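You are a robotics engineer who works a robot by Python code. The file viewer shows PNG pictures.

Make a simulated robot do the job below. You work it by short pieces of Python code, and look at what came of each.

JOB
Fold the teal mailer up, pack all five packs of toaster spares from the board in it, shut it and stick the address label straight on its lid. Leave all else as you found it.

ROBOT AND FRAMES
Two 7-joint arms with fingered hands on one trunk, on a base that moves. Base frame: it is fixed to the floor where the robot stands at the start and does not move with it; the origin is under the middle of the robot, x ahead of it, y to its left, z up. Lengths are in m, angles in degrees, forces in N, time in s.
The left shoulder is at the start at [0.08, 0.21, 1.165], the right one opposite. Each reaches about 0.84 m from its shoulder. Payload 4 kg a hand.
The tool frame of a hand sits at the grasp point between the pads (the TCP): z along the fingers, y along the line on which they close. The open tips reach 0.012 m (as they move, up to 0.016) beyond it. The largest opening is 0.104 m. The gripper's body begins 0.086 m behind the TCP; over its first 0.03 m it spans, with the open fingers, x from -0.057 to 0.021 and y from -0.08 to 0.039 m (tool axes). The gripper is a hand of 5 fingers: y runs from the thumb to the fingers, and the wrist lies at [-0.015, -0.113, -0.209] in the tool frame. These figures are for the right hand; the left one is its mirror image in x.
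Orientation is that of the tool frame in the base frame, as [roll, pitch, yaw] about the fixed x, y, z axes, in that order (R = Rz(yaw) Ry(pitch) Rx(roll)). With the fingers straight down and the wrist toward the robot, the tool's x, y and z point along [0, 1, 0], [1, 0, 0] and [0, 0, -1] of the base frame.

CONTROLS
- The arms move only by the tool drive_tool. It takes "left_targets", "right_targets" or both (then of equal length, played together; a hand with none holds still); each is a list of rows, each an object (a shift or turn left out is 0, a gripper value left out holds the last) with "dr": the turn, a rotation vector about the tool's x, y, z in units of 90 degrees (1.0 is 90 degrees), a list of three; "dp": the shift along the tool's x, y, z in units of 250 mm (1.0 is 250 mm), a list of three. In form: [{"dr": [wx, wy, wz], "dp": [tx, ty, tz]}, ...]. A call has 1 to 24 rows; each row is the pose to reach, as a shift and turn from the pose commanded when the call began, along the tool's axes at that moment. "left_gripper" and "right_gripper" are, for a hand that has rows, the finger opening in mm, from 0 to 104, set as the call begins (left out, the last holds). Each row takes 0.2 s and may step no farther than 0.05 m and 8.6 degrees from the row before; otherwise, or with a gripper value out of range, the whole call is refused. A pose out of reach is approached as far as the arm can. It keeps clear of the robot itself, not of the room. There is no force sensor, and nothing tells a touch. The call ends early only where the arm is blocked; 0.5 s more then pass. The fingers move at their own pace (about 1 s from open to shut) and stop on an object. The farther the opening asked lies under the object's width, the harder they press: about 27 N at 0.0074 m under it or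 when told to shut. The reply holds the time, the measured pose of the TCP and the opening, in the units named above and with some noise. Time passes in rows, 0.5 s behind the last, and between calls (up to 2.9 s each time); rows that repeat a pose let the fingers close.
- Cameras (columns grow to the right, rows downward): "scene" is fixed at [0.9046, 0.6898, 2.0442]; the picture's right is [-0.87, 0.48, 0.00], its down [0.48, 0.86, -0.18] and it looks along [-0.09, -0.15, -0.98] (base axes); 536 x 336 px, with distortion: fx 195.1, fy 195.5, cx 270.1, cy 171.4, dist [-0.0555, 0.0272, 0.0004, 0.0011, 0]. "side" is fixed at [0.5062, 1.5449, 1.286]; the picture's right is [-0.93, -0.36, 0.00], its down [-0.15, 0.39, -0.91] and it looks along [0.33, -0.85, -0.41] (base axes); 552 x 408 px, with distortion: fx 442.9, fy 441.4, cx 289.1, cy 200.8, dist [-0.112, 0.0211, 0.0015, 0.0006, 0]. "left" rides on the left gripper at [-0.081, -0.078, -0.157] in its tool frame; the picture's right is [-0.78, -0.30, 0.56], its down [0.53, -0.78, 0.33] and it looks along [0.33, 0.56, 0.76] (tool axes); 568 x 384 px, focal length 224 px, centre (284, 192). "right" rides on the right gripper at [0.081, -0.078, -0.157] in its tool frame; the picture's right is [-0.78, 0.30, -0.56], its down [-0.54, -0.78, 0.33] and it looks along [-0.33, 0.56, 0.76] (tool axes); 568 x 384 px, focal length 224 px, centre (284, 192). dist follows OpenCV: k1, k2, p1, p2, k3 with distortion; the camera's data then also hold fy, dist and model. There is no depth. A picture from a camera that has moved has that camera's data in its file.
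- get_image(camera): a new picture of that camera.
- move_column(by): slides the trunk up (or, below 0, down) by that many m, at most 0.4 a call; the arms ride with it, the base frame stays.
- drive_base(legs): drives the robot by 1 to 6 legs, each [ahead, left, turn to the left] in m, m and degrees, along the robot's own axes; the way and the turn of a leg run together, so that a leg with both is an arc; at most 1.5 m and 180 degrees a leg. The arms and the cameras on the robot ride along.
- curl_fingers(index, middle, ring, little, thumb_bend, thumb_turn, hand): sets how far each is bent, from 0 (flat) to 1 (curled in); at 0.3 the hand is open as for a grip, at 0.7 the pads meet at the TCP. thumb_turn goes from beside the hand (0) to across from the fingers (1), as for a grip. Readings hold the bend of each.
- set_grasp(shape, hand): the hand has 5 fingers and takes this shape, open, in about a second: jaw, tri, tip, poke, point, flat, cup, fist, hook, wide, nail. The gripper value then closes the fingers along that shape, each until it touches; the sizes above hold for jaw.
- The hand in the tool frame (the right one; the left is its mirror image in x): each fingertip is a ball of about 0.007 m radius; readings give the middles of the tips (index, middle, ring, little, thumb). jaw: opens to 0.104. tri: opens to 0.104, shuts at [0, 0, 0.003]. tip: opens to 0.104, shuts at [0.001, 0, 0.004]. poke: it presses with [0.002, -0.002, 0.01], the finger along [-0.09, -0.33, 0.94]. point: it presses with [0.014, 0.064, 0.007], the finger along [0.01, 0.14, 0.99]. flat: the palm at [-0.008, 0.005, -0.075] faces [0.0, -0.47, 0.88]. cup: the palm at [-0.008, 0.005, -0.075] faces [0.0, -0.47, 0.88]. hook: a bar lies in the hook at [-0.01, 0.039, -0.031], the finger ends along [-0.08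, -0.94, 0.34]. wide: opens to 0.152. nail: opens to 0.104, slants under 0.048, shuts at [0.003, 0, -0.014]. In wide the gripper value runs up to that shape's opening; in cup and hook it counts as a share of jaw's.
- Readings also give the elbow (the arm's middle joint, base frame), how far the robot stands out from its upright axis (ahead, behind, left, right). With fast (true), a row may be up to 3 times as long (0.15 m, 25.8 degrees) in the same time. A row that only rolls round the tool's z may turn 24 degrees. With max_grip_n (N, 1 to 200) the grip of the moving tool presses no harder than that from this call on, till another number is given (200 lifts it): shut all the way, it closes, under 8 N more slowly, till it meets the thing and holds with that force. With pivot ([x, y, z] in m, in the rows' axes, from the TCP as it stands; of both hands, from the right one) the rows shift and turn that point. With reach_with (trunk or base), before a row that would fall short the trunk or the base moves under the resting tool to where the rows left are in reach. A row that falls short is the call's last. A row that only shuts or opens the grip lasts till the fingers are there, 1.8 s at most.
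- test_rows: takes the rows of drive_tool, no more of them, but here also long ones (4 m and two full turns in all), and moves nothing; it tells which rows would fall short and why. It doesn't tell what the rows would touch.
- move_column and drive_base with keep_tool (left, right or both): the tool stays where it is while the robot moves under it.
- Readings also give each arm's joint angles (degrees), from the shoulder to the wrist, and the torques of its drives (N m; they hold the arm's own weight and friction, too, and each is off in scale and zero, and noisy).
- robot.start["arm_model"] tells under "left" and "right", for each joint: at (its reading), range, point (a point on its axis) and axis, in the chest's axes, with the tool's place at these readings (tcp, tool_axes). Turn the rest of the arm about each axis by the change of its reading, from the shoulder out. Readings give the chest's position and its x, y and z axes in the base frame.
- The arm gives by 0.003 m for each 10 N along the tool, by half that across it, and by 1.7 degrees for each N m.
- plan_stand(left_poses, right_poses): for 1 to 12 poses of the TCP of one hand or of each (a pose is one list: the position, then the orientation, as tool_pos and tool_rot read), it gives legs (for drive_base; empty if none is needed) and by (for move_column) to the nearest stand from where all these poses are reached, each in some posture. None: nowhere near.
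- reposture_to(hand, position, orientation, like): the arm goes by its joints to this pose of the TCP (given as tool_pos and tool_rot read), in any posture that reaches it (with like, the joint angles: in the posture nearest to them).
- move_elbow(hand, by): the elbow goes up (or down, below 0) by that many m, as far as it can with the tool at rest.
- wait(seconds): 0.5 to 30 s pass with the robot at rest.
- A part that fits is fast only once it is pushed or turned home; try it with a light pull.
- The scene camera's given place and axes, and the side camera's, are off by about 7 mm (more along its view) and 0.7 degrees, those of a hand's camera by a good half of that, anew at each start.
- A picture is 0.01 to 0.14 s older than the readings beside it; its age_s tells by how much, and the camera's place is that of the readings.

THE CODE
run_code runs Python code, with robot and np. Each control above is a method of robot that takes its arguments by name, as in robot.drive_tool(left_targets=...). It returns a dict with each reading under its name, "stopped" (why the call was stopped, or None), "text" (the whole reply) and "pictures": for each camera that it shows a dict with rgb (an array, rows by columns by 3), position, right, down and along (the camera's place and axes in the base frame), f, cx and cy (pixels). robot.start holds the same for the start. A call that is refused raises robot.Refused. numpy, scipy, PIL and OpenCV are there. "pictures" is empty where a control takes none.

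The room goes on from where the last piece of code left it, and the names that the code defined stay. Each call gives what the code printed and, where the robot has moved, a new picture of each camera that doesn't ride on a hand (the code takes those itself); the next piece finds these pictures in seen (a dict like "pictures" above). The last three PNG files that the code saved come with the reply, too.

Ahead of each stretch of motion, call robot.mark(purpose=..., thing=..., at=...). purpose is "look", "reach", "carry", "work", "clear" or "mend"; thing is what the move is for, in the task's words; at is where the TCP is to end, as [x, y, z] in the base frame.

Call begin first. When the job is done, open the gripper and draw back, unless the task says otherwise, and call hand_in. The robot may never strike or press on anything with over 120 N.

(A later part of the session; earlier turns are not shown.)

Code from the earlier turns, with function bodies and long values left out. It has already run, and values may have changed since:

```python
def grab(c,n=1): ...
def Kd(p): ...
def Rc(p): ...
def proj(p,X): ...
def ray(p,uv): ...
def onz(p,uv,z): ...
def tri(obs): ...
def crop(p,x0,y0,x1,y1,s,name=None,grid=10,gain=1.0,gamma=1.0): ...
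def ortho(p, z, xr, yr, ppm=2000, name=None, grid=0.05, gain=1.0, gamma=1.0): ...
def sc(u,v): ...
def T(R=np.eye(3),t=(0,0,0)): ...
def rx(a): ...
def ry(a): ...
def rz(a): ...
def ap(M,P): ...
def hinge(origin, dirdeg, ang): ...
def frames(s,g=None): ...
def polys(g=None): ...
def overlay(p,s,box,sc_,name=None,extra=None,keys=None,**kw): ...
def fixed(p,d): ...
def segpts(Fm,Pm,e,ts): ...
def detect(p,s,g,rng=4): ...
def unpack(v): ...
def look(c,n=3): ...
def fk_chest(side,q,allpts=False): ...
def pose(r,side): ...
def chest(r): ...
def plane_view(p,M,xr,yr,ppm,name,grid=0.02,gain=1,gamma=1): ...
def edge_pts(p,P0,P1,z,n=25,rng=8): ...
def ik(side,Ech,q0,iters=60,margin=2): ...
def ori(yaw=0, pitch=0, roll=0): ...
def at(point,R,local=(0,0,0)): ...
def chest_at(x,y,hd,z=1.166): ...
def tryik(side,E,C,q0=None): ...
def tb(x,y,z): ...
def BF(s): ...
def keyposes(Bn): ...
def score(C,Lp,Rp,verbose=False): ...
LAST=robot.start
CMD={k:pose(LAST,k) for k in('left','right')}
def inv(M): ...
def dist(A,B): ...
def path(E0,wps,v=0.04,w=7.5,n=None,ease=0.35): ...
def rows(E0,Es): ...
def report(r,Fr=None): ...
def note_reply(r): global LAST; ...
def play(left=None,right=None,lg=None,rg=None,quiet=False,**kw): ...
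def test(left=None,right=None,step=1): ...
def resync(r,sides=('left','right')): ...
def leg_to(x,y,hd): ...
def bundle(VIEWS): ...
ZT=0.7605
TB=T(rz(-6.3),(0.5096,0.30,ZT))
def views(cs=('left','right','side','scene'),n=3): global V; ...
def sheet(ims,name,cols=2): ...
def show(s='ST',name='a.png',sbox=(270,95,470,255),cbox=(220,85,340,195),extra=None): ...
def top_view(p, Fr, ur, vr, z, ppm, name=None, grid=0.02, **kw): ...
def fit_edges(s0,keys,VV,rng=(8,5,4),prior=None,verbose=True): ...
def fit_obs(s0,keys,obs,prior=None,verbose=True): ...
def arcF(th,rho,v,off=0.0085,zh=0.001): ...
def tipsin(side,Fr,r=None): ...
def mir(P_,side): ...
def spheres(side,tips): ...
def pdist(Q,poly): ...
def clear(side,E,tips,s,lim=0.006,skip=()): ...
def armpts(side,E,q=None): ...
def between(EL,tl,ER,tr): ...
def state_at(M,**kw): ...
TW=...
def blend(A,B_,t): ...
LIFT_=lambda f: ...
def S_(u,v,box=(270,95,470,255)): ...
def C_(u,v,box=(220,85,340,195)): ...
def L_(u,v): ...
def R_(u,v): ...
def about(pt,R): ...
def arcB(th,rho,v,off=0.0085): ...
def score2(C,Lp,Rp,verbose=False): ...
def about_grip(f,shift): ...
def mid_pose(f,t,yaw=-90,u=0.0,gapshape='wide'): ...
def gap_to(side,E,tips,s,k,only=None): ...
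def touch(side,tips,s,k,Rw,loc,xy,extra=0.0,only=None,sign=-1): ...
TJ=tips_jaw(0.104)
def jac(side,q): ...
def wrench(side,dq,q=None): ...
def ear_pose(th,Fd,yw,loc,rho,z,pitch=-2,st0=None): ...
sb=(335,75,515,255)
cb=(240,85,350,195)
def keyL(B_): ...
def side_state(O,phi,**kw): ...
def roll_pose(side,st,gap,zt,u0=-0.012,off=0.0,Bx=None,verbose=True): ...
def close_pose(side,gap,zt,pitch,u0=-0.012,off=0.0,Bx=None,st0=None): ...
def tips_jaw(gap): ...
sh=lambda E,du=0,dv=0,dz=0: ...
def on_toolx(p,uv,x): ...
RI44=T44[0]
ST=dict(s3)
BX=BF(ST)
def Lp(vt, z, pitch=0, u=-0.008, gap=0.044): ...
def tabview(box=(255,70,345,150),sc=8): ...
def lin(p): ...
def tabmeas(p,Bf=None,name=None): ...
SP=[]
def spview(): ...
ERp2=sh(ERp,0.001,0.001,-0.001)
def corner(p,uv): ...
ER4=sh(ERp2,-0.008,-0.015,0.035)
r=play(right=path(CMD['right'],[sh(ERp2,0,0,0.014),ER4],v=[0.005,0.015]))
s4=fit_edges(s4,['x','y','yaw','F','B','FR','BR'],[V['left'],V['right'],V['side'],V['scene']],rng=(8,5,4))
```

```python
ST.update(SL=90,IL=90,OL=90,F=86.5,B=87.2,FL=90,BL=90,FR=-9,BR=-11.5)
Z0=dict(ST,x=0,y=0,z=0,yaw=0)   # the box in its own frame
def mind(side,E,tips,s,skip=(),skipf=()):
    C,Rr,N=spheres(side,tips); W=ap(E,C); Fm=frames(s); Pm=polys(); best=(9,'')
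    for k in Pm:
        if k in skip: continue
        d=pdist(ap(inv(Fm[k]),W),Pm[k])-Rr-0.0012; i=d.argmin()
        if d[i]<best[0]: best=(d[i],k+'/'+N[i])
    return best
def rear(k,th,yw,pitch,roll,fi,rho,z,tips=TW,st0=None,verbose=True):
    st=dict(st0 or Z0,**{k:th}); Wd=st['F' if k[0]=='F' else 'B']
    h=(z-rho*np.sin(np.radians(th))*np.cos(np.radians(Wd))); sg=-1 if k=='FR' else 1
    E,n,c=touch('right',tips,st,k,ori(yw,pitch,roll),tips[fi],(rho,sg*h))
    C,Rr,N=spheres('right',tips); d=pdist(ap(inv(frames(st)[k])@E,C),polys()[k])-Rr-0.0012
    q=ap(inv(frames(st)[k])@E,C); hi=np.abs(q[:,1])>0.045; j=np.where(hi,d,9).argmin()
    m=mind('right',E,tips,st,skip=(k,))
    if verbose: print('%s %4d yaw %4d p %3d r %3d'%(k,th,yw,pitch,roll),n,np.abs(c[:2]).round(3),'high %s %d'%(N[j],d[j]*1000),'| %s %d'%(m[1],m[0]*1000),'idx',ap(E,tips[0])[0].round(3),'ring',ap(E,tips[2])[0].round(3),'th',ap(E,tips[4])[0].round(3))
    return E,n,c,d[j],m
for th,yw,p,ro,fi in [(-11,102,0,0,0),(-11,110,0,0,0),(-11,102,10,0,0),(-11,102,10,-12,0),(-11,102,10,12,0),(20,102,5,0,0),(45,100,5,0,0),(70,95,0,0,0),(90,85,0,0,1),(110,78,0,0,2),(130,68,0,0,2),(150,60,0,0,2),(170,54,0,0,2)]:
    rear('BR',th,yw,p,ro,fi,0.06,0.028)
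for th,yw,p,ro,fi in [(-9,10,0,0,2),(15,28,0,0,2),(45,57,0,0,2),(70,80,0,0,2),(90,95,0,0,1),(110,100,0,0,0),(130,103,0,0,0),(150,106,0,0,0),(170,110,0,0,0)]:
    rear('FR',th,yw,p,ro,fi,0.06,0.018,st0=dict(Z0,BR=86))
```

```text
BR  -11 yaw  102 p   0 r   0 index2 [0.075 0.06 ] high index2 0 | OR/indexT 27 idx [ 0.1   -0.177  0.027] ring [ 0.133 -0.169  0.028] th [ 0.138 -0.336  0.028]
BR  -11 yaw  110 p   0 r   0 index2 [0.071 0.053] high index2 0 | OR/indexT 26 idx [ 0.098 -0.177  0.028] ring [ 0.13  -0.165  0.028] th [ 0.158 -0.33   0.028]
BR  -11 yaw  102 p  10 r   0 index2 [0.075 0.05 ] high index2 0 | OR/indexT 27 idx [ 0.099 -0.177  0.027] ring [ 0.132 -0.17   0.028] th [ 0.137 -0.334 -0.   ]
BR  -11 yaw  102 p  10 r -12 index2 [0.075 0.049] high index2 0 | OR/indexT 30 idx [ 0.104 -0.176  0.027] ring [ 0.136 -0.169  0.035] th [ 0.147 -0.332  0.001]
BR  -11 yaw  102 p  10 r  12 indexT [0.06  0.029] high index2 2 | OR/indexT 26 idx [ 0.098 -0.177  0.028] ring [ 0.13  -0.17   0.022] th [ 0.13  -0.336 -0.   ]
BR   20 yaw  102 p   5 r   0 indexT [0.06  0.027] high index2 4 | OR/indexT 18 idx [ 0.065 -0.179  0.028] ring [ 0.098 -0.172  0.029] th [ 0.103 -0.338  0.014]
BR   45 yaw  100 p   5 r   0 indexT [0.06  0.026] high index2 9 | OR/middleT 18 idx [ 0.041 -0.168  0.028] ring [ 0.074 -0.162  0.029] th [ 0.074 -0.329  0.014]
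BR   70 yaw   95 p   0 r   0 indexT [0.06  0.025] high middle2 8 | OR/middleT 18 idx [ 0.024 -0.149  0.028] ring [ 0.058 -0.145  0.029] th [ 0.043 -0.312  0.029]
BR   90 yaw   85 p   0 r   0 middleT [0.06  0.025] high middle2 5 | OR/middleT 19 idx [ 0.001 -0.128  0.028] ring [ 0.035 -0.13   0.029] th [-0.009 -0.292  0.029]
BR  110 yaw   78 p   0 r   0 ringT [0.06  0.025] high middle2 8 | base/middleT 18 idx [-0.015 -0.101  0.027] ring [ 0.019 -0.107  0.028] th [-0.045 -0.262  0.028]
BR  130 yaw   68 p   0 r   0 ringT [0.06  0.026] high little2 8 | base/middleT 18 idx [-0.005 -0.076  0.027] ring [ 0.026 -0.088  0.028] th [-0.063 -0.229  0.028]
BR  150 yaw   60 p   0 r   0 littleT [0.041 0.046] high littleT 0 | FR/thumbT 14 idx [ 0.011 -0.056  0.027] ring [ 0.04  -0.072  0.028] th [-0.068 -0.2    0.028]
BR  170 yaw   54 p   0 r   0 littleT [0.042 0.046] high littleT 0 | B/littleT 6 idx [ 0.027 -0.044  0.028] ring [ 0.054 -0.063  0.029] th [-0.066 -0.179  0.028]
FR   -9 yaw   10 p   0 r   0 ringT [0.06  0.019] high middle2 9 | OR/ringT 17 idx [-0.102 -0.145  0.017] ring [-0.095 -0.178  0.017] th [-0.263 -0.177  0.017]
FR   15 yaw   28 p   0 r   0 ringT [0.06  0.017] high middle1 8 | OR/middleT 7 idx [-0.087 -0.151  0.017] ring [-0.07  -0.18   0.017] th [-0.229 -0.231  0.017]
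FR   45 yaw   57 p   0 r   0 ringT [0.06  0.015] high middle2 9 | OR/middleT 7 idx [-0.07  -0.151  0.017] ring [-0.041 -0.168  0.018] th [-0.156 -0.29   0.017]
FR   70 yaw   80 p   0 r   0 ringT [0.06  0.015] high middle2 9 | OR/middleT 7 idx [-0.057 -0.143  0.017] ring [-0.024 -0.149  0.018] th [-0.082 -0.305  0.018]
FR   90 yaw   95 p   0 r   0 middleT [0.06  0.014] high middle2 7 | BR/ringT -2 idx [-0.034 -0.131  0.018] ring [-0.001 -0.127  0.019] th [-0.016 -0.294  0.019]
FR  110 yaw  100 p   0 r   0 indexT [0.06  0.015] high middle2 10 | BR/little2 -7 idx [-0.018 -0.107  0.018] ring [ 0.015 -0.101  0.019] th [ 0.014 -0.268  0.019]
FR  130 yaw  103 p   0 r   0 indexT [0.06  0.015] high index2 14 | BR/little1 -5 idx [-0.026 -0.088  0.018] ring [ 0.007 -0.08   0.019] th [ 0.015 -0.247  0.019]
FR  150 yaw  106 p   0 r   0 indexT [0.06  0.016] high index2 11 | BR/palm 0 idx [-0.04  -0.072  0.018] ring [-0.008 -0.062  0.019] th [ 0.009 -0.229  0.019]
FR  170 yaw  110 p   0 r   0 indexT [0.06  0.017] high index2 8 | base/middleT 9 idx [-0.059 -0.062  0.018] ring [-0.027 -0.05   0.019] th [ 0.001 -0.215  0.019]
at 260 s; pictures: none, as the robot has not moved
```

```python
BRp=[(-11,104,4,12,0,0.060,0.028),(20,101,4,8,0,0.060,0.025),(45,98,3,4,0,0.060,0.023),(70,93,2,0,0,0.060,0.021),(90,84,1,-2,1,0.058,0.020),(110,75,0,-5,2,0.052,0.021),(130,66,0,-8,2,0.058,0.022),(150,58,0,-12,2,0.062,0.024),(172,52,0,-15,2,0.064,0.025)]
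EB=[rear('BR',th,yw,p,ro,fi,rho,z)[0] for th,yw,p,ro,fi,rho,z in BRp]
FRp=[(-9,14,0,0,2,0.06,0.019),(15,30,0,0,2,0.06,0.019),(45,56,0,0,2,0.058,0.019),(70,78,0,0,2,0.055,0.019),(90,92,0,0,1,0.046,0.019),(110,99,0,0,0,0.045,0.019),(130,103,0,2,0,0.052,0.020),(150,106,0,4,0,0.058,0.021),(172,110,0,6,0,0.06,0.022)]
EF=[rear('FR',th,yw,p,ro,fi,rho,z,st0=dict(Z0,BR=86))[0] for th,yw,p,ro,fi,rho,z in FRp]
BP=TB@T(rz(-4),(0.052,0.052,0.0015))
for yl,u,v in((-88,-0.004,0.034),(-70,0.0,0.04),(-55,0.0,0.05)):
    H=at((u,v,0.0115),ori(yl,0))
    print(yl,clear('left',BX@H,TJ,ST,lim=0.02,skip=('base',)),[between(BX@H,TJ,BX@E,TW).split(' ')[-2] for E in EB[-3:]+EF[-3:]],ap(H,mir(TJ,'left'))[[0,2,4]].round(3).tolist())
```

```text
BR  -11 yaw  104 p   4 r  12 indexT [0.06  0.029] high index2 2 | OR/indexT 26 idx [ 0.098 -0.177  0.028] ring [ 0.13  -0.169  0.021] th [ 0.139 -0.336  0.016]
BR   20 yaw  101 p   4 r   8 indexT [0.06  0.024] high index2 7 | OR/middleT 13 idx [ 0.065 -0.179  0.025] ring [ 0.098 -0.172  0.021] th [ 0.099 -0.339  0.013]
BR   45 yaw   98 p   3 r   4 indexT [0.06  0.021] high index2 12 | OR/ringT 12 idx [ 0.041 -0.168  0.023] ring [ 0.074 -0.163  0.021] th [ 0.067 -0.33   0.015]
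BR   70 yaw   93 p   2 r   0 indexT [0.06  0.018] high middle2 9 | OR/middleT 11 idx [ 0.024 -0.149  0.021] ring [ 0.058 -0.146  0.022] th [ 0.037 -0.312  0.016]
BR   90 yaw   84 p   1 r  -2 indexT [0.075 0.016] high middle2 8 | IR/thumbT 9 idx [ 0.003 -0.128  0.02 ] ring [ 0.036 -0.131  0.022] th [-0.01  -0.292  0.018]
BR  110 yaw   75 p   0 r  -5 ringT [0.052 0.019] high middle2 9 | base/indexT 8 idx [-0.007 -0.102  0.017] ring [ 0.026 -0.11   0.021] th [-0.045 -0.262  0.018]
BR  130 yaw   66 p   0 r  -8 ringT [0.058 0.02 ] high little2 10 | base/indexT 7 idx [-0.003 -0.076  0.017] ring [ 0.028 -0.089  0.022] th [-0.066 -0.228  0.018]
BR  150 yaw   58 p   0 r -12 ringT [0.062 0.022] high little2 7 | FR/thumb 6 idx [ 0.011 -0.054  0.016] ring [ 0.039 -0.071  0.024] th [-0.072 -0.195  0.018]
BR  172 yaw   52 p   0 r -15 littleT [0.05  0.047] high littleT 0 | B/littleT 6 idx [ 0.034 -0.038  0.016] ring [ 0.06  -0.058  0.025] th [-0.064 -0.17   0.018]
FR   -9 yaw   14 p   0 r   0 ringT [0.06 0.02] high ring2 7 | OR/ringT 18 idx [-0.104 -0.145  0.018] ring [-0.095 -0.178  0.018] th [-0.262 -0.189  0.018]
FR   15 yaw   30 p   0 r   0 ringT [0.06  0.018] high middle2 8 | OR/middleT 8 idx [-0.088 -0.151  0.018] ring [-0.07  -0.18   0.018] th [-0.228 -0.237  0.018]
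FR   45 yaw   56 p   0 r   0 ringT [0.058 0.016] high middle2 8 | OR/middleT 8 idx [-0.071 -0.149  0.018] ring [-0.043 -0.167  0.019] th [-0.159 -0.287  0.018]
FR   70 yaw   78 p   0 r   0 ringT [0.055 0.016] high middle2 8 | OR/middleT 8 idx [-0.062 -0.14   0.018] ring [-0.029 -0.147  0.019] th [-0.092 -0.302  0.019]
FR   90 yaw   92 p   0 r   0 ringT [0.063 0.016] high middle2 7 | BR/littleT 3 idx [-0.048 -0.13   0.019] ring [-0.015 -0.128  0.02 ] th [-0.038 -0.294  0.02 ]
FR  110 yaw   99 p   0 r   0 indexT [0.045 0.016] high middle2 10 | BR/little2 -7 idx [-0.032 -0.113  0.019] ring [ 0.001 -0.107  0.02 ] th [-0.003 -0.274  0.02 ]
FR  130 yaw  103 p   0 r   2 indexT [0.052 0.018] high index2 14 | BR/little1 -9 idx [-0.032 -0.093  0.02 ] ring [ 0.    -0.085  0.02 ] th [ 0.009 -0.252  0.021]
FR  150 yaw  106 p   0 r   4 indexT [0.058 0.019] high index2 13 | BR/palm -1 idx [-0.041 -0.074  0.021] ring [-0.009 -0.064  0.02 ] th [ 0.008 -0.231  0.022]
FR  172 yaw  110 p   0 r   6 indexT [0.06  0.021] high index2 10 | BR/palm 7 idx [-0.061 -0.062  0.022] ring [-0.03 -0.05  0.02] th [-0.001 -0.214  0.023]
-88 table/middleT:0 table/indexT:1 table/thumbT:1 table/ringT:4 table/middle2:10 table/index2:10 IL/thumbT:12 ['36', '13', '0', '45', '25', '15'] [[-0.008, -0.025, 0.008], [0.026, -0.025, 0.012], [-0.006, 0.094, 0.01]]
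-70 table/middleT:0 table/indexT:1 table/thumbT:1 table/ringT:4 IL/thumbT:9 B/littleT:9 table/middle2:10 ['46', '22', '11', '54', '38', '29'] [[0.015, -0.017, 0.008], [0.047, -0.007, 0.012], [-0.021, 0.096, 0.01]]
-55 table/middleT:0 table/indexT:1 B/littleT:1 table/thumbT:1 B/little2:4 table/ringT:4 IL/thumbT:6 ['66', '40', '22', '73', '55', '48'] [[0.029, -0.002, 0.008], [0.057, 0.017, 0.012], [-0.034, 0.099, 0.01]]
at 260 s; pictures: none, as the robot has not moved
```

```python
HL=at((-0.008,0.044,0.0115),ori(-72,0)); T94=tips_jaw(0.094)
print(clear('left',BX@HL,T94,ST,lim=0.02,skip=('base',)),[between(BX@HL,T94,BX@E,TW).split(' ')[-2] for E in EB[-3:]+EF[-3:]])
ELIFT=at((-0.06,-0.255,-0.038),ori(84,33),TW[2])
EROLL=[at((-0.012,-0.13,0.05),ori(90,p),tips_jaw(0.062)[4]) for p in (60,27)]+[at((-0.008,-0.139,0.024),ori(90,-6))]
Rp=[BP@E for E in [EB[0],EB[4],EB[-1],EF[0],EF[4],EF[-1],ELIFT]+EROLL]
LSP=at((-0.054,-0.1165,0.09),ori(-6,28),mir(RI44,'left'))
Lp_=[BP@HL,BP@LSP]
res=[]
for x in(-0.36,-0.40):
    for y in(-0.10,-0.16,-0.22,-0.28):
        for h in(-8,0,8,16):
            for z in(1.20,1.255):
                C=TB@T(rz(h),(x+0.005,y,z-ZT)); res.append((score2(C,Lp_,Rp),x,y,h,z))
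res.sort(); 
for r_ in res[:10]: print(np.round(r_,2))
_,x,y,h,z=res[0]; score2(TB@T(rz(h),(x+0.005,y,z-ZT)),Lp_,Rp,True)
```

```text
table/middleT:0 table/indexT:1 table/thumbT:1 table/ringT:4 IL/thumbT:9 table/middle2:9 table/index2:10 ['52', '30', '18', '61', '41', '30']
[ 0.11 -0.4  -0.16 16.    1.25]
[ 0.12 -0.36 -0.22 16.    1.25]
[ 0.13 -0.4  -0.22 16.    1.25]
[ 0.17 -0.36 -0.28 16.    1.25]
[ 0.18 -0.36 -0.16 16.    1.25]
[ 0.26 -0.36 -0.16  8.    1.25]
[ 0.29 -0.4  -0.22 16.    1.2 ]
[ 0.32 -0.36 -0.22  8.    1.25]
[ 0.37 -0.4  -0.28 16.    1.25]
[ 0.38 -0.4  -0.28 16.    1.2 ]
left 0.000 [ 10  31 -12  54  43 -87 -95] [[-0.25, 0.13, 0.23], [0.03, 0.21, 0.22]]
left 0.000 [ 16 -31 -30 107  21 -19 -40] [[-0.53, -0.02, 0.25], [-0.23, -0.0, 0.21]]
right 0.000 [ 18  46 -13  28  49 -90 -97] [[-0.06, -0.35, 0.27], [0.23, -0.33, 0.2]]
right 0.000 [ 18   3 -16  87  36 -74 -72] [[-0.27, -0.35, 0.19], [0.03, -0.27, 0.21]]
right 0.000 [ -1   4 -35  86 -16 -54   5] [[-0.25, -0.35, 0.19], [-0.07, -0.11, 0.21]]
right 0.000 [ -3 -27 -44 102 -51 -62  62] [[-0.4, -0.4, 0.23], [-0.25, -0.14, 0.21]]
right 0.000 [-32   0  33  90  36 -80 -76] [[-0.28, -0.35, 0.19], [0.01, -0.27, 0.22]]
right 0.000 [-31  21  31  70  26 -92 -86] [[-0.21, -0.27, 0.21], [0.08, -0.18, 0.22]]
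right 0.000 [ -23   -5   63   53   70  -90 -133] [[-0.3, -0.35, 0.2], [-0.09, -0.46, 0.02]]
right 0.000 [ -26    8   41   60   94  -86 -115] [[-0.25, -0.31, 0.2], [0.03, -0.3, 0.09]]
right 0.000 [-32   7  33  82  59 -72 -83] [[-0.26, -0.32, 0.19], [0.03, -0.24, 0.21]]
right 0.000 [-34  14  27  82  21 -81 -64] [[-0.23, -0.29, 0.2], [0.04, -0.18, 0.25]]
at 260 s; pictures: none, as the robot has not moved
```

```python
ELh=BX@at((-0.03,0.048,0.125),ori(-80,0))
pl=path(CMD['left'],[sh(CMD['left'],0,0,0.06),sh(CMD['left'],-0.008,-0.015,0.092),ELh],v=0.035,w=7)
C0=chest(LAST); h0=np.degrees(np.arctan2(C0[1,0],C0[0,0])); xy=LAST['robot x, y, heading']
RO=T(rz(h0),(xy[0],xy[1],0))
ERr=RO@at((0.36,-0.27,ZT+0.17),ori(62,5))
pr=path(CMD['right'],[sh(CMD['right'],-0.02,-0.04,0.035),ERr],v=0.04,w=8)
n=max(len(pl),len(pr)); pl=path(CMD['left'],[sh(CMD['left'],0,0,0.06),sh(CMD['left'],-0.008,-0.015,0.092),ELh],v=0.035,w=7,n=n)
for a,b in zip(pl,pr): print(ap(inv(BX),a[:3,3]).round(3),clear('left',a,tips_jaw(0.08),ST,lim=0.012),ap(inv(BX),b[:3,3]).round(3),clear('right',b,TW,ST,lim=0.02),between(a,T94,b,TW))
test(left=pl,right=pr)
goal=tb(-0.385,-0.17,0); leg=leg_to(goal[0],goal[1],14-6.3); print(goal,leg)
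```

```text
[[-0.008  0.131  0.044]]  [[-0.098  0.074  0.12 ]]  L palm - R indexT 31 mm
[[-0.008  0.131  0.064]]  [[-0.11   0.052  0.137]]  L palm - R indexT 45 mm
[[-0.008  0.131  0.086]]  [[-0.123  0.029  0.146]]  L palm - R indexT 55 mm
[[-0.012  0.123  0.111]]  [[-0.137  0.005  0.155]]  L index1 - R indexT 58 mm
[[-0.018  0.109  0.121]]  [[-0.152 -0.018  0.162]]  L index1 - R indexT 63 mm
[[-0.023  0.09   0.123]]  [[-0.166 -0.038  0.167]]  L index1 - R middleT 70 mm
[[-0.027  0.068  0.125]]  [[-0.178 -0.055  0.169]]  L index1 - R ringT 73 mm
[[-0.03   0.048  0.125]]  [[-0.189 -0.067  0.17 ]]  L index1 - R ringT 73 mm
left every row is in reach
left fingertips at the last pose, as now bent (base frame): [[0.554, 0.356, 0.882], [0.57, 0.359, 0.882], [0.587, 0.361, 0.886], [0.601, 0.362, 0.899], [0.545, 0.437, 0.883]]
right every row is in reach
right fingertips at the last pose, as now bent (base frame): [[0.412, 0.304, 0.929], [0.423, 0.291, 0.929], [0.434, 0.28, 0.933], [0.445, 0.268, 0.945], [0.371, 0.261, 0.925]]
[0.1083 0.1733 0.7605] [0.009635355576846588, -0.49761132669418395, 29.07155024141302]
at 260 s; pictures: scene, side
```

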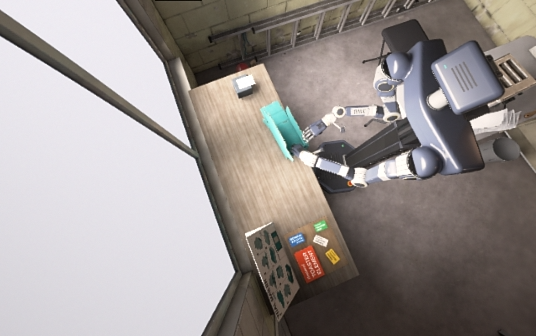

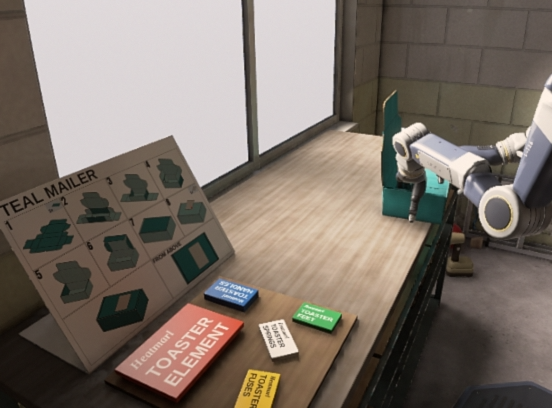

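```python
robot.mark(purpose='reach',thing='floor of the mailer (hold it down)',at=ELh[:3,3].tolist())
r=play(left=pl,right=pr,lg=94,rg=152)
views(n=6)
show(ST,'b.png',sb,cb)
c=proj(V['right'],ap(BX,(0,0.115,0.03)))[0]; crop(V['right'],int(c[0]-70),max(0,int(c[1]-60)),int(c[0]+70),max(0,int(c[1]-60))+120,7,'a.png',gain=1.8,gamma=0.8)
```

```text
reply: ["left joints allow a turn about the tool's z of: [100.0, -160.0]", "right joints allow a turn about the tool's z of: [130.0, -160.0]"]
left pos [-0.0288  0.0474  0.1262] lag mm [ 1.2 -0.6  1.2] deg 0.1 gap 0.0949 q [-19, 28, -18, 82, 22, -74, -20] tq [-0.19, 10.85, 1.89, 5.89, 0.29, 0.63, -0.19]
right pos [-0.1891 -0.067   0.1683] lag mm [-0.6  0.  -1.7] deg 0.3 gap 0.1521 q [63, 14, -27, 108, 55, -115, -72] tq [-0.31, 5.64, 1.14, 5.33, 0.92, 0.44, 0.19]
t 262.6 stopped None
at 263 s; pictures: scene, side, b.png, a.png
```

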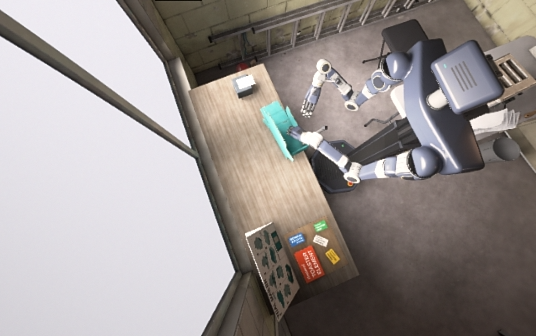

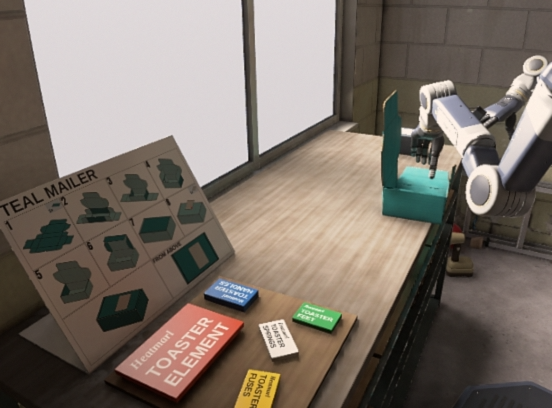

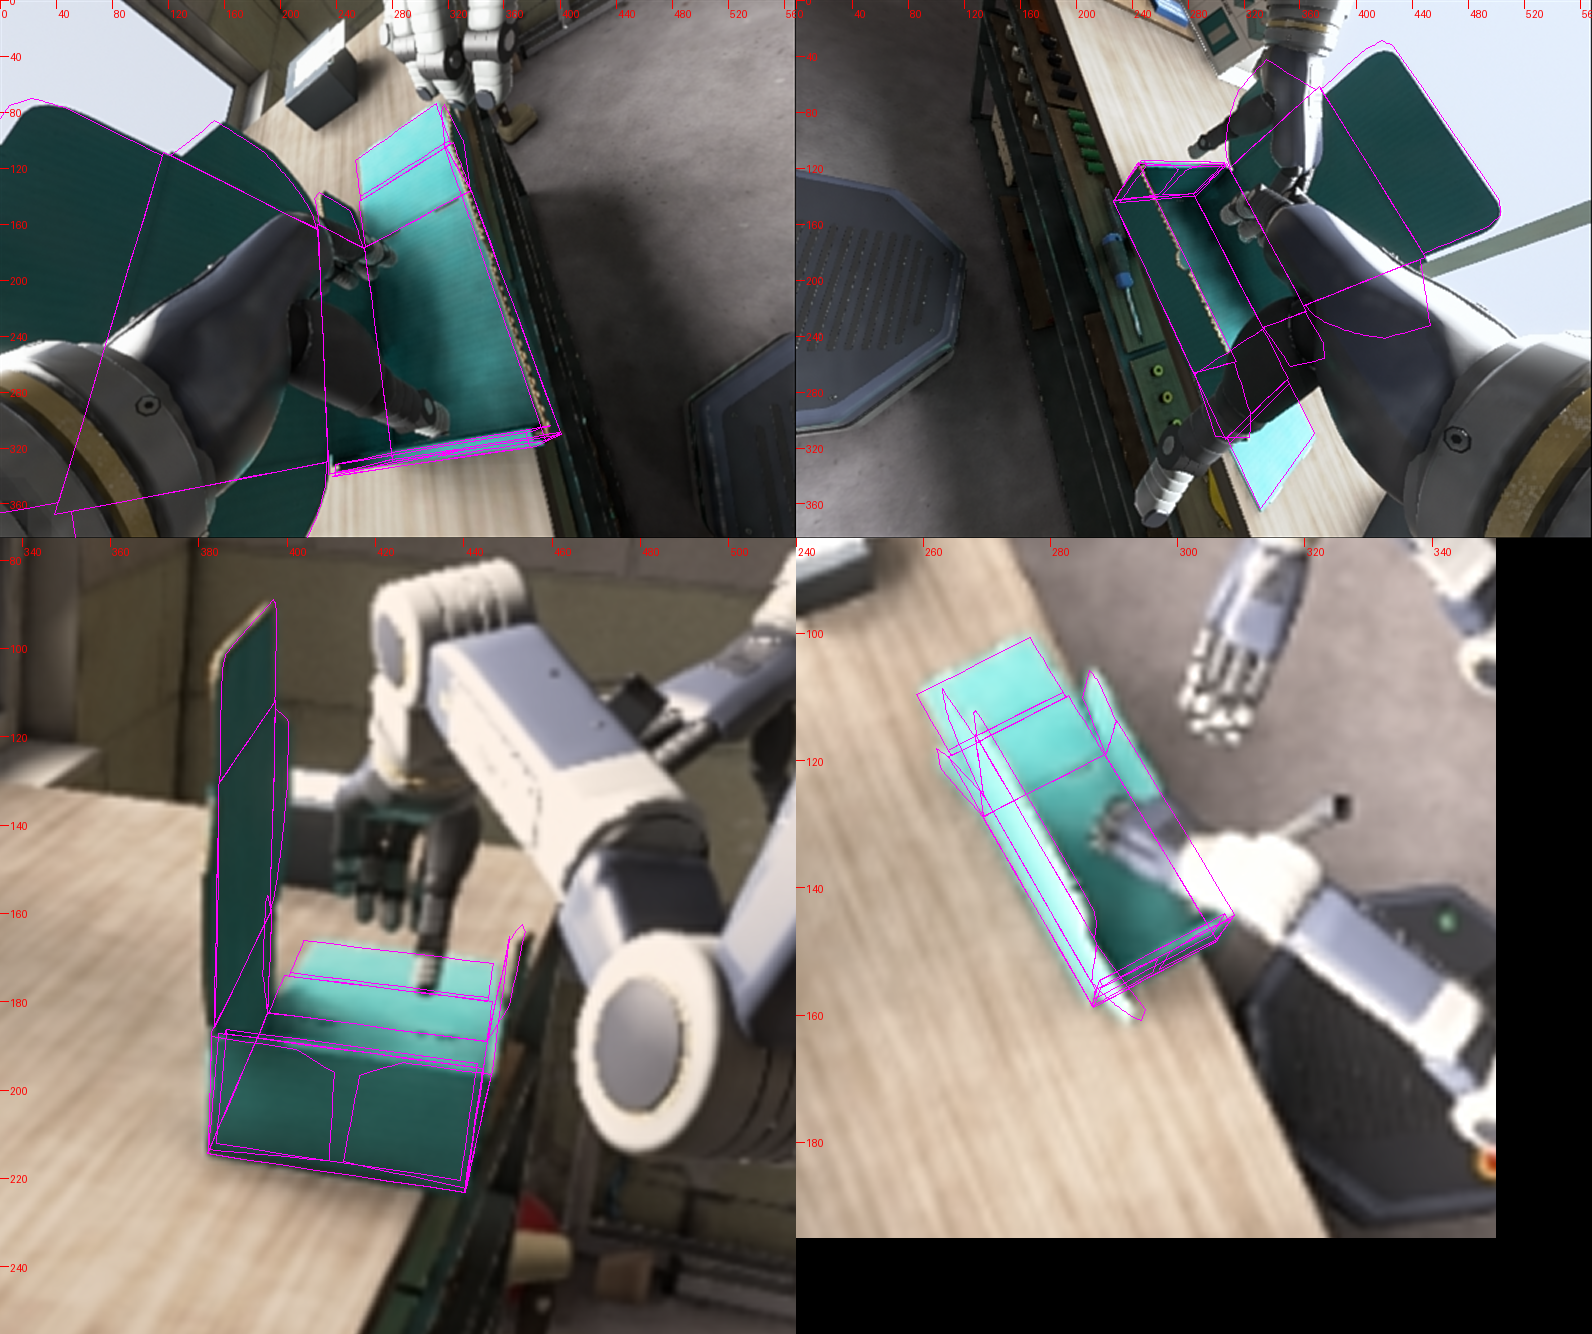

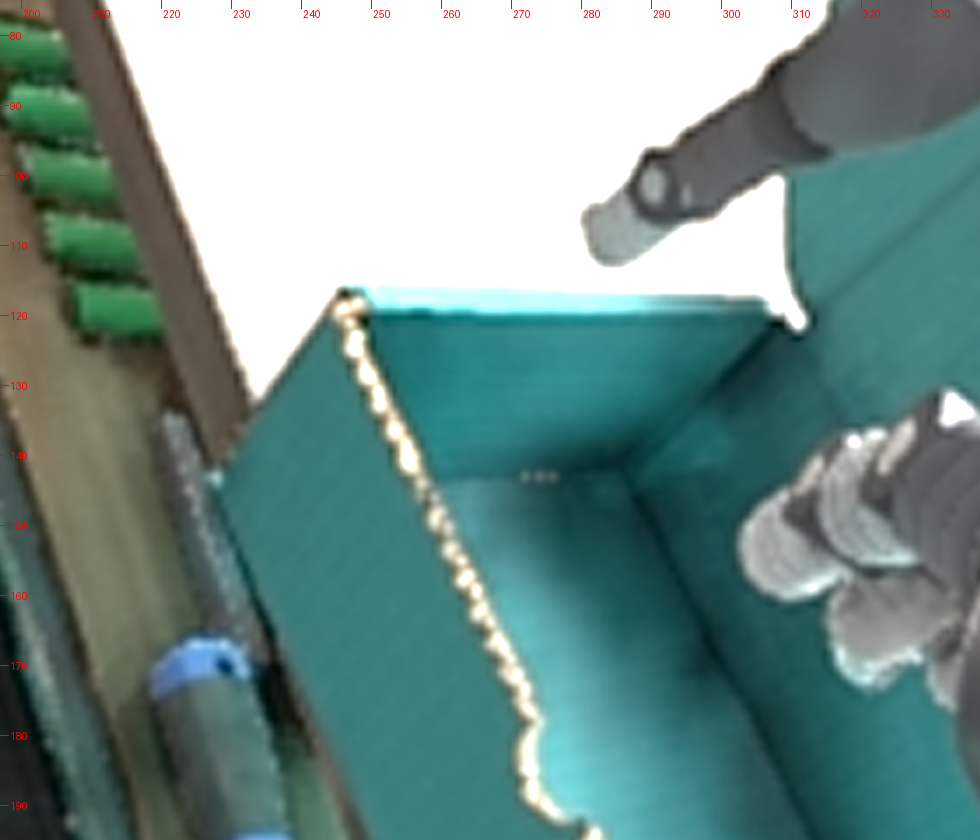

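```python
robot.mark(purpose='reach',thing='right ears of the mailer',at=tb(0.03,-0.35,0.17).tolist())
r=robot.drive_base(legs=[leg_to(goal[0],goal[1],7.7)],keep_tool='left'); note_reply(r); resync(r); report(r,BX)
print(r['robot x, y, heading'],ap(inv(TB),r['right_elbow']))
views(n=6)
s5=fit_edges(dict(ST),['x','y','yaw','F','B','FR','BR'],[V['left'],V['right'],V['side'],V['scene']],rng=(8,5,4))
show(s5,'b.png',sb,cb)
```

```text
left pos [-0.0284  0.0521  0.1262] lag mm [0. 0. 0.] deg 0.0 gap 0.0949 q [15, 29, -8, 80, 43, -107, -82] tq [-0.51, 10.04, 1.51, 4.7, 0.79, 0.04, -0.11]
right pos [-0.0797 -0.3925  0.1692] lag mm [0. 0. 0.] deg 0.0 gap 0.1521 q [63, 14, -27, 108, 55, -115, -72] tq [-0.36, 6.12, 0.97, 5.26, 0.92, 0.48, 0.19]
t 273.0 stopped None
[0.1109, 0.1741, 7.9] [[-0.222  -0.3982  0.1982]]
[21, 33, 19, 29] x 0.5852(0.0008) y 0.348(0.0002) yaw -1.696(0.2) F 78.37(2) B 87.24(0.2) FR 5.004(4) BR -11.09(0.6)
at 273 s; pictures: scene, side, b.png
```

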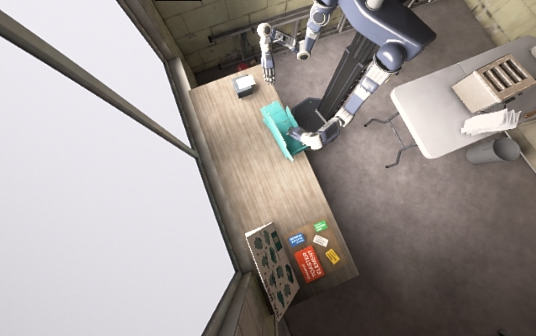

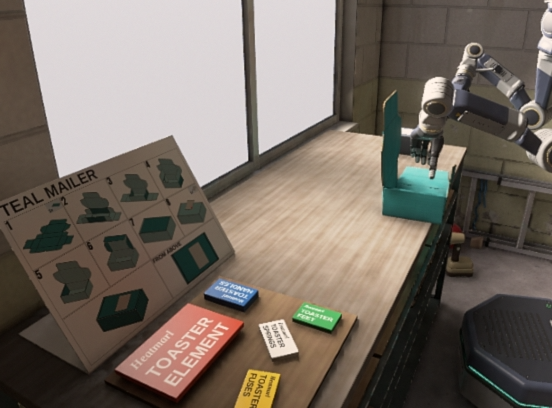

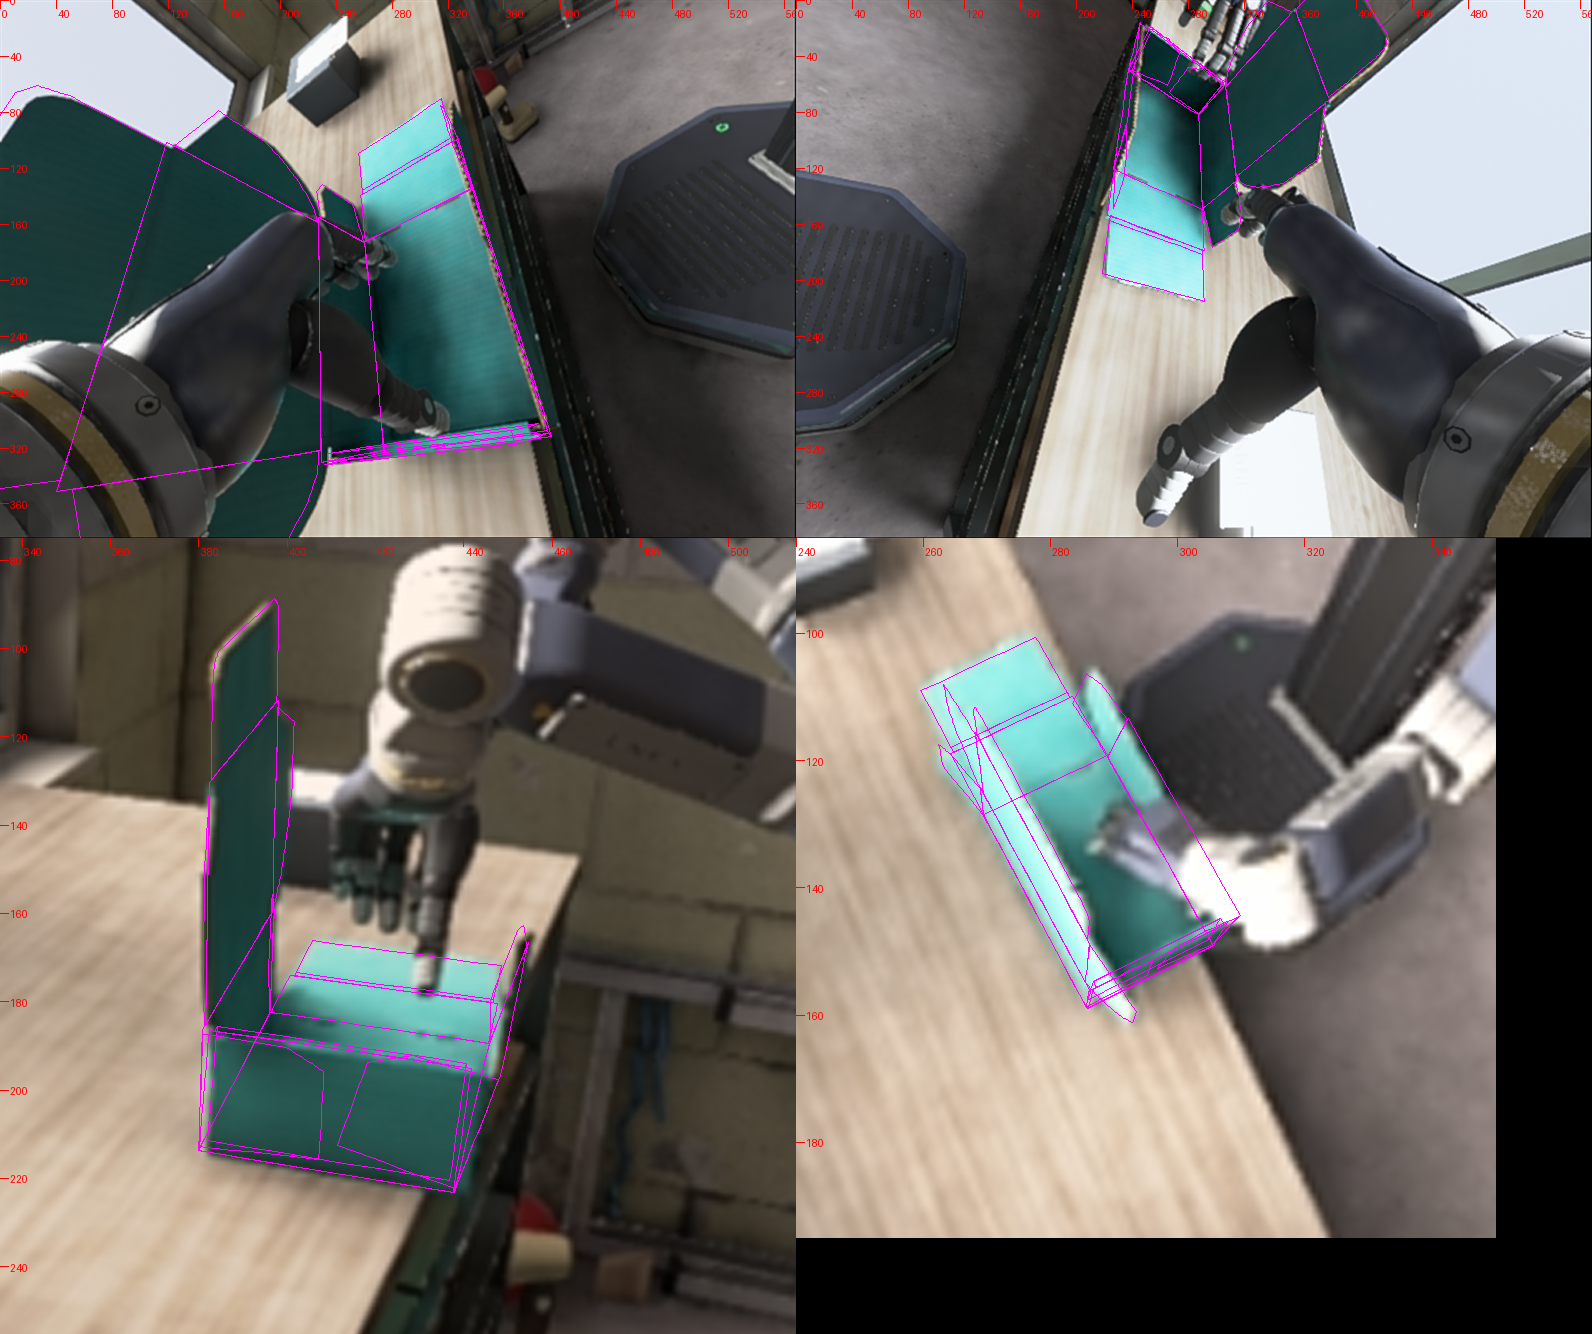

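```python
s5=fit_edges(dict(ST),['x','y','yaw','B','BR'],[V['left'],V['right'],V['side'],V['scene']],rng=(8,5,4))
sheet([overlay(V['left'],s5,(200,50,420,340),3),overlay(V['right'],s5,(190,10,410,230),4)],'b.png')
ST=dict(s5); BX=BF(ST); RB=BX[:3,:3]; print(ap(inv(TB),BX[:3,3]),ST['yaw']+6.3)
Eb0=BX@EB[0]; Epre=sh(Eb0,0.022,-0.012,0.004); Eapp=sh(Eb0,0.0,-0.075,0.075)
pr=path(CMD['right'],[Eapp,Epre],v=[0.04,0.025],w=7)
for b in pr:
    q,e,pts=armpts('right',b); W=ap(inv(TB)@b,TW)
    print(ap(inv(BX),b[:3,3]).round(3),clear('right',b,TW,ST,lim=0.025),'thumb',W[4].round(3),np.round(q))
test(right=pr)
```

```text
[20, 34, 19, 28] x 0.5849(0.001) y 0.3481(0.0003) yaw -1.646(0.2) B 87.15(0.2) BR -11.05(0.6)
[[0.0695 0.0561 0.    ]] 4.654042499337571
[[-0.038 -0.389  0.16 ]]  thumb [ 0.047 -0.417  0.168] [  58.   20.  -29.   99.   56. -111.  -71.]
[[-0.002 -0.38   0.148]]  thumb [ 0.089 -0.407  0.157] [  52.   28.  -31.   88.   59. -107.  -73.]
[[ 0.035 -0.37   0.135]]  thumb [ 0.133 -0.394  0.144] [  46.   36.  -32.   74.   61. -104.  -76.]
[[ 0.069 -0.359  0.12 ]]  thumb [ 0.175 -0.38   0.129] [  38.   44.  -33.   58.   64. -101.  -82.]
[[ 0.097 -0.346  0.104]]  thumb [ 0.21  -0.363  0.113] [ 30.  53. -34.  38.  66. -99. -91.]
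[[ 0.115 -0.333  0.087]]  thumb [ 0.236 -0.347  0.096] [  20.   64.  -34.   12.   68.  -96. -105.]
[[ 0.125 -0.319  0.07 ]]  thumb [ 0.247 -0.331  0.079] [  16.   66.  -34.    4.   68.  -92. -109.]
[[ 0.132 -0.305  0.054]]  thumb [ 0.253 -0.317  0.062] [  14.   65.  -33.    4.   68.  -89. -108.]
[[ 0.137 -0.291  0.038]] BR/indexT:24 thumb [ 0.257 -0.302  0.046] [  13.   64.  -32.    4.   68.  -86. -108.]
[[ 0.14  -0.278  0.024]] BR/indexT:20 BR/index2:23 table/thumbT:24 thumb [ 0.259 -0.289  0.032] [  11.   63.  -32.    4.   68.  -84. -108.]
[[ 0.141 -0.266  0.012]] table/thumbT:12 table/ringT:18 BR/indexT:19 table/middleT:20 BR/index2:21 table/thumb:22 table/indexT:24 thumb [ 0.258 -0.277  0.02 ] [  10.   62.  -31.    4.   68.  -82. -108.]
right right hand would fall short: row 7, 8, 9, 10, 11 (row 7: joint 4 at its end (1 is at the shoulder); short by 0.013 m and 1.0 degrees; the last pose is in reach with the trunk moved by -0.15 m; with reach_with the robot looks for a place from which the rows are in reach)
right fingertips at the last pose, as now bent (base frame): [[0.698, 0.156, 0.793], [0.714, 0.161, 0.789], [0.73, 0.164, 0.789], [0.753, 0.16, 0.803], [0.737, -0.005, 0.782]]
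at 273 s; pictures: scene, side, b.png
```

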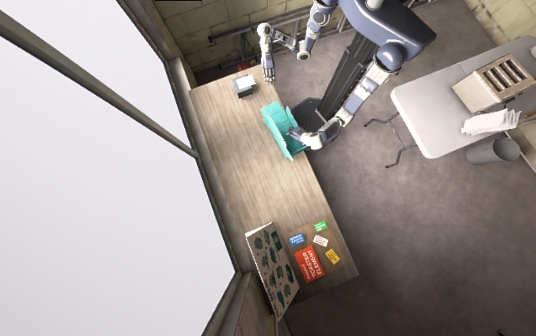

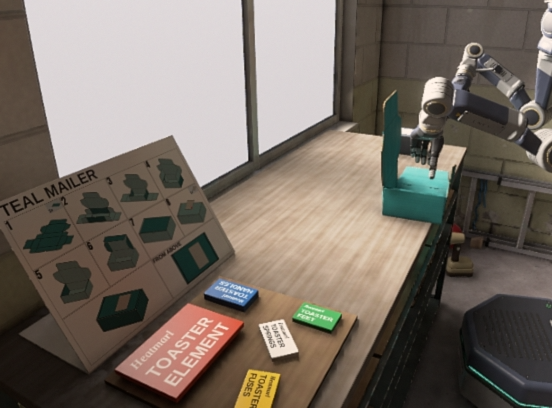

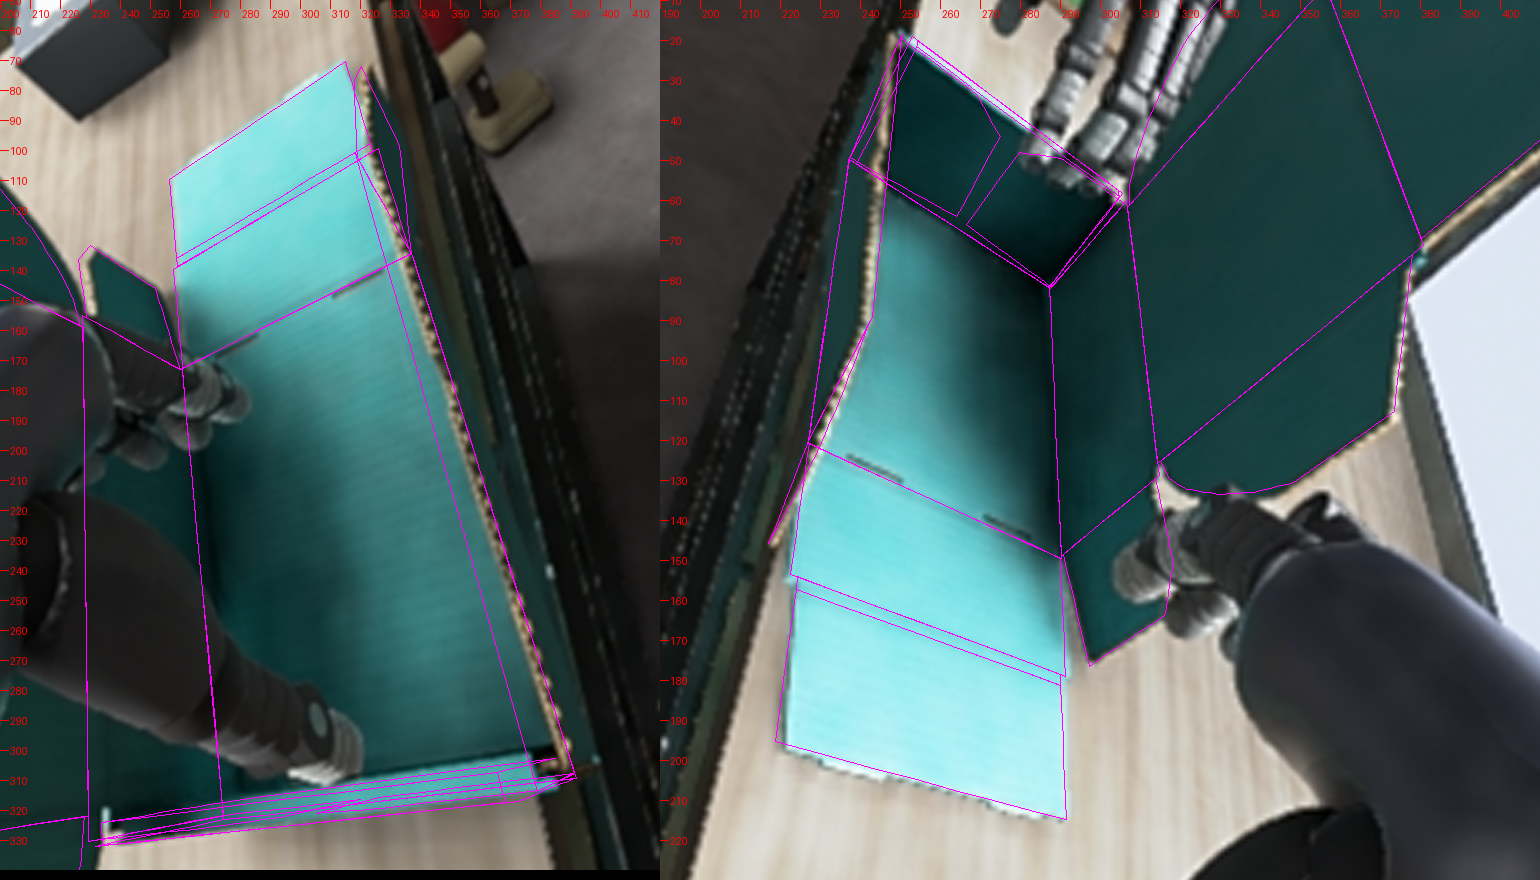

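```python
Eb0=BX@rear('BR',-11,94,4,13,0,0.058,0.028)[0]
Epre=sh(Eb0,0.012,-0.003,0.002); Eapp=sh(Eb0,0.008,-0.05,0.05); Eap0=sh(Eb0,-0.06,-0.085,0.115)
pr=path(CMD['right'],[Eap0,Eapp,Epre],v=[0.04,0.035,0.02],w=7)
for b in pr:
    q,e,pts=armpts('right',b); W=ap(inv(TB)@b,TW)
    print(ap(inv(BX),b[:3,3]).round(3),clear('right',b,TW,ST,lim=0.02),'thumb',W[4].round(3),np.round(q))
test(right=pr)
```

```text
BR  -11 yaw   94 p   4 r  13 indexT [0.058 0.029] high index2 1 | OR/indexT 26 idx [ 0.097 -0.175  0.028] ring [ 0.13  -0.172  0.021] th [ 0.11  -0.338  0.016]
[[-0.047 -0.384  0.164]]  thumb [ 0.039 -0.413  0.171] [  58.   20.  -29.  101.   57. -113.  -70.]
[[-0.021 -0.371  0.155]]  thumb [ 0.072 -0.399  0.163] [  52.   26.  -32.   91.   59. -110.  -70.]
[[ 0.008 -0.358  0.143]]  thumb [ 0.107 -0.384  0.151] [  46.   34.  -33.   79.   62. -108.  -72.]
[[ 0.036 -0.344  0.127]]  thumb [ 0.144 -0.367  0.136] [  39.   41.  -34.   63.   65. -106.  -77.]
[[ 0.066 -0.33   0.107]]  thumb [ 0.175 -0.351  0.116] [  32.   47.  -34.   49.   66. -101.  -82.]
[[ 0.097 -0.318  0.081]]  thumb [ 0.204 -0.336  0.09 ] [ 25.  54. -34.  31.  67. -95. -89.]
[[ 0.112 -0.305  0.058]]  thumb [ 0.219 -0.322  0.067] [ 19.  59. -33.  16.  69. -89. -96.]
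[[ 0.114 -0.292  0.041]] BR/indexT:17 thumb [ 0.22  -0.309  0.05 ] [  15.   62.  -32.    6.   70.  -86. -101.]
[[ 0.116 -0.28   0.027]] BR/indexT:10 BR/index2:13 thumb [ 0.22  -0.296  0.036] [  13.   61.  -32.    4.   71.  -83. -102.]
[[ 0.116 -0.268  0.017]] BR/indexT:9 BR/index2:10 table/thumbT:17 thumb [ 0.22  -0.284  0.025] [  12.   60.  -31.    4.   71.  -81. -101.]
[[ 0.116 -0.258  0.01 ]] table/thumbT:10 BR/indexT:11 BR/index2:12 table/ringT:15 BR/index1:16 table/middleT:18 table/thumb:20 thumb [ 0.219 -0.274  0.018] [  11.   60.  -31.    4.   71.  -80. -101.]
right right hand would fall short: row 9, 10, 11 (row 9: joint 4 at its end (1 is at the shoulder); short by 0.006 m and 0.0 degrees; the last pose is in reach with the trunk moved by -0.15 m; with reach_with the robot looks for a place from which the rows are in reach)
right fingertips at the last pose, as now bent (base frame): [[0.689, 0.167, 0.791], [0.705, 0.169, 0.786], [0.721, 0.17, 0.787], [0.743, 0.162, 0.8], [0.699, 0.002, 0.779]]
at 273 s; pictures: scene, side
```

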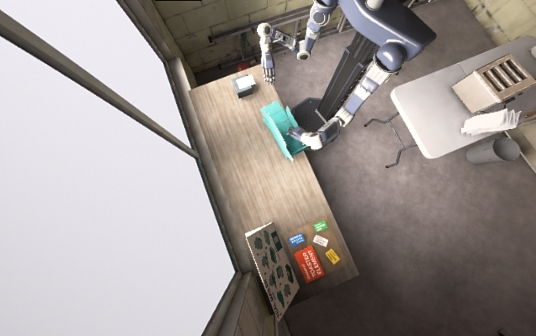

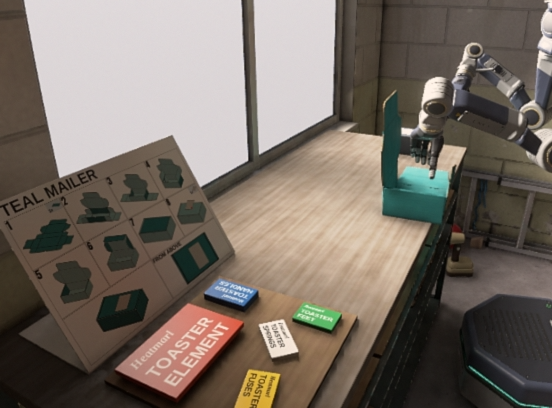

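```python
Eb0=BX@rear('BR',-11,94,3,4,0,0.056,0.026)[0]
Epre=sh(Eb0,0.010,-0.002,0.001); Eapp=sh(Eb0,0.008,-0.05,0.05); Eap0=sh(Eb0,-0.06,-0.085,0.115)
pr=path(CMD['right'],[Eap0,Eapp,Epre],v=[0.04,0.035,0.02],w=7)
for b in pr[-5:]:
    q,e,pts=armpts('right',b); W=ap(inv(TB)@b,TW)
    print(ap(inv(BX),b[:3,3]).round(3),clear('right',b,TW,ST,lim=0.02),'thumb',W[4].round(3),np.round(q))
t=robot.test_rows(right_targets=rows(CMD['right'],pr)); print(t['text'][:200])
if 'every row' in t['text']:
    robot.mark(purpose='reach',thing='back right ear of the mailer',at=Epre[:3,3].tolist())
    r=play(right=pr); print(tipsin('right',BX).round(3))
    views(n=4); show(ST,'b.png',sb,cb)
```

```text
BR  -11 yaw   94 p   3 r   4 index2 [0.073 0.058] high index2 0 | OR/indexT 26 idx [ 0.1   -0.173  0.025] ring [ 0.133 -0.17   0.024] th [ 0.115 -0.336  0.017]
[[ 0.118 -0.301  0.056]]  thumb [ 0.223 -0.318  0.066] [ 24.  51. -34.  33.  66. -86. -94.]
[[ 0.119 -0.289  0.039]] BR/indexT:15 BR/index2:19 thumb [ 0.223 -0.305  0.049] [ 22.  51. -34.  29.  67. -83. -96.]
[[ 0.12  -0.276  0.026]] BR/indexT:9 BR/index2:11 thumb [ 0.223 -0.292  0.036] [ 19.  52. -34.  25.  68. -80. -97.]
[[ 0.12  -0.264  0.015]] BR/index2:10 BR/indexT:10 BR/index1:16 table/thumbT:17 thumb [ 0.222 -0.281  0.025] [ 17.  52. -34.  22.  69. -78. -99.]
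[[ 0.12  -0.254  0.008]] BR/index1:10 BR/index2:10 table/thumbT:10 BR/indexT:12 table/ringT:17 table/middleT:18 table/indexT:19 thumb [ 0.221 -0.271  0.018] [  15.   53.  -34.   19.   70.  -76. -100.]
every row is in reach
right fingertips at the last pose, as now bent (base frame): [[0.689, 0.171, 0.788], [0.706, 0.173, 0.786], [0.722, 0.173, 0.789], [0.742, 0.166, 0.805], [0.701, 0.005, 0.78]]
reply: ["right joints allow a turn about the tool's z of: [180.0, -10.0]"]
left pos [-0.0321  0.051   0.1263] lag mm [-0.1  0.1  0.1] deg 0.2 gap 0.0949 q [15, 28, -8, 80, 43, -107, -82] tq [-0.62, 9.8, 1.65, 4.64, 0.77, 0.11, -0.17]
right pos [ 0.1192 -0.2553  0.0094] lag mm [-0.6 -0.8  1.2] deg 0.2 gap 0.1521 q [15, 51, -30, 22, 66, -77, -99] tq [-0.17, 14.31, 1.67, 6.52, 0.99, -0.37, 0.18]
t 276.0 stopped None
[[ 0.109 -0.174  0.028]
 [ 0.126 -0.173  0.026]
 [ 0.143 -0.172  0.03 ]
 [ 0.162 -0.178  0.045]
 [ 0.126 -0.34   0.02 ]]
at 276 s; pictures: scene, side, b.png
```

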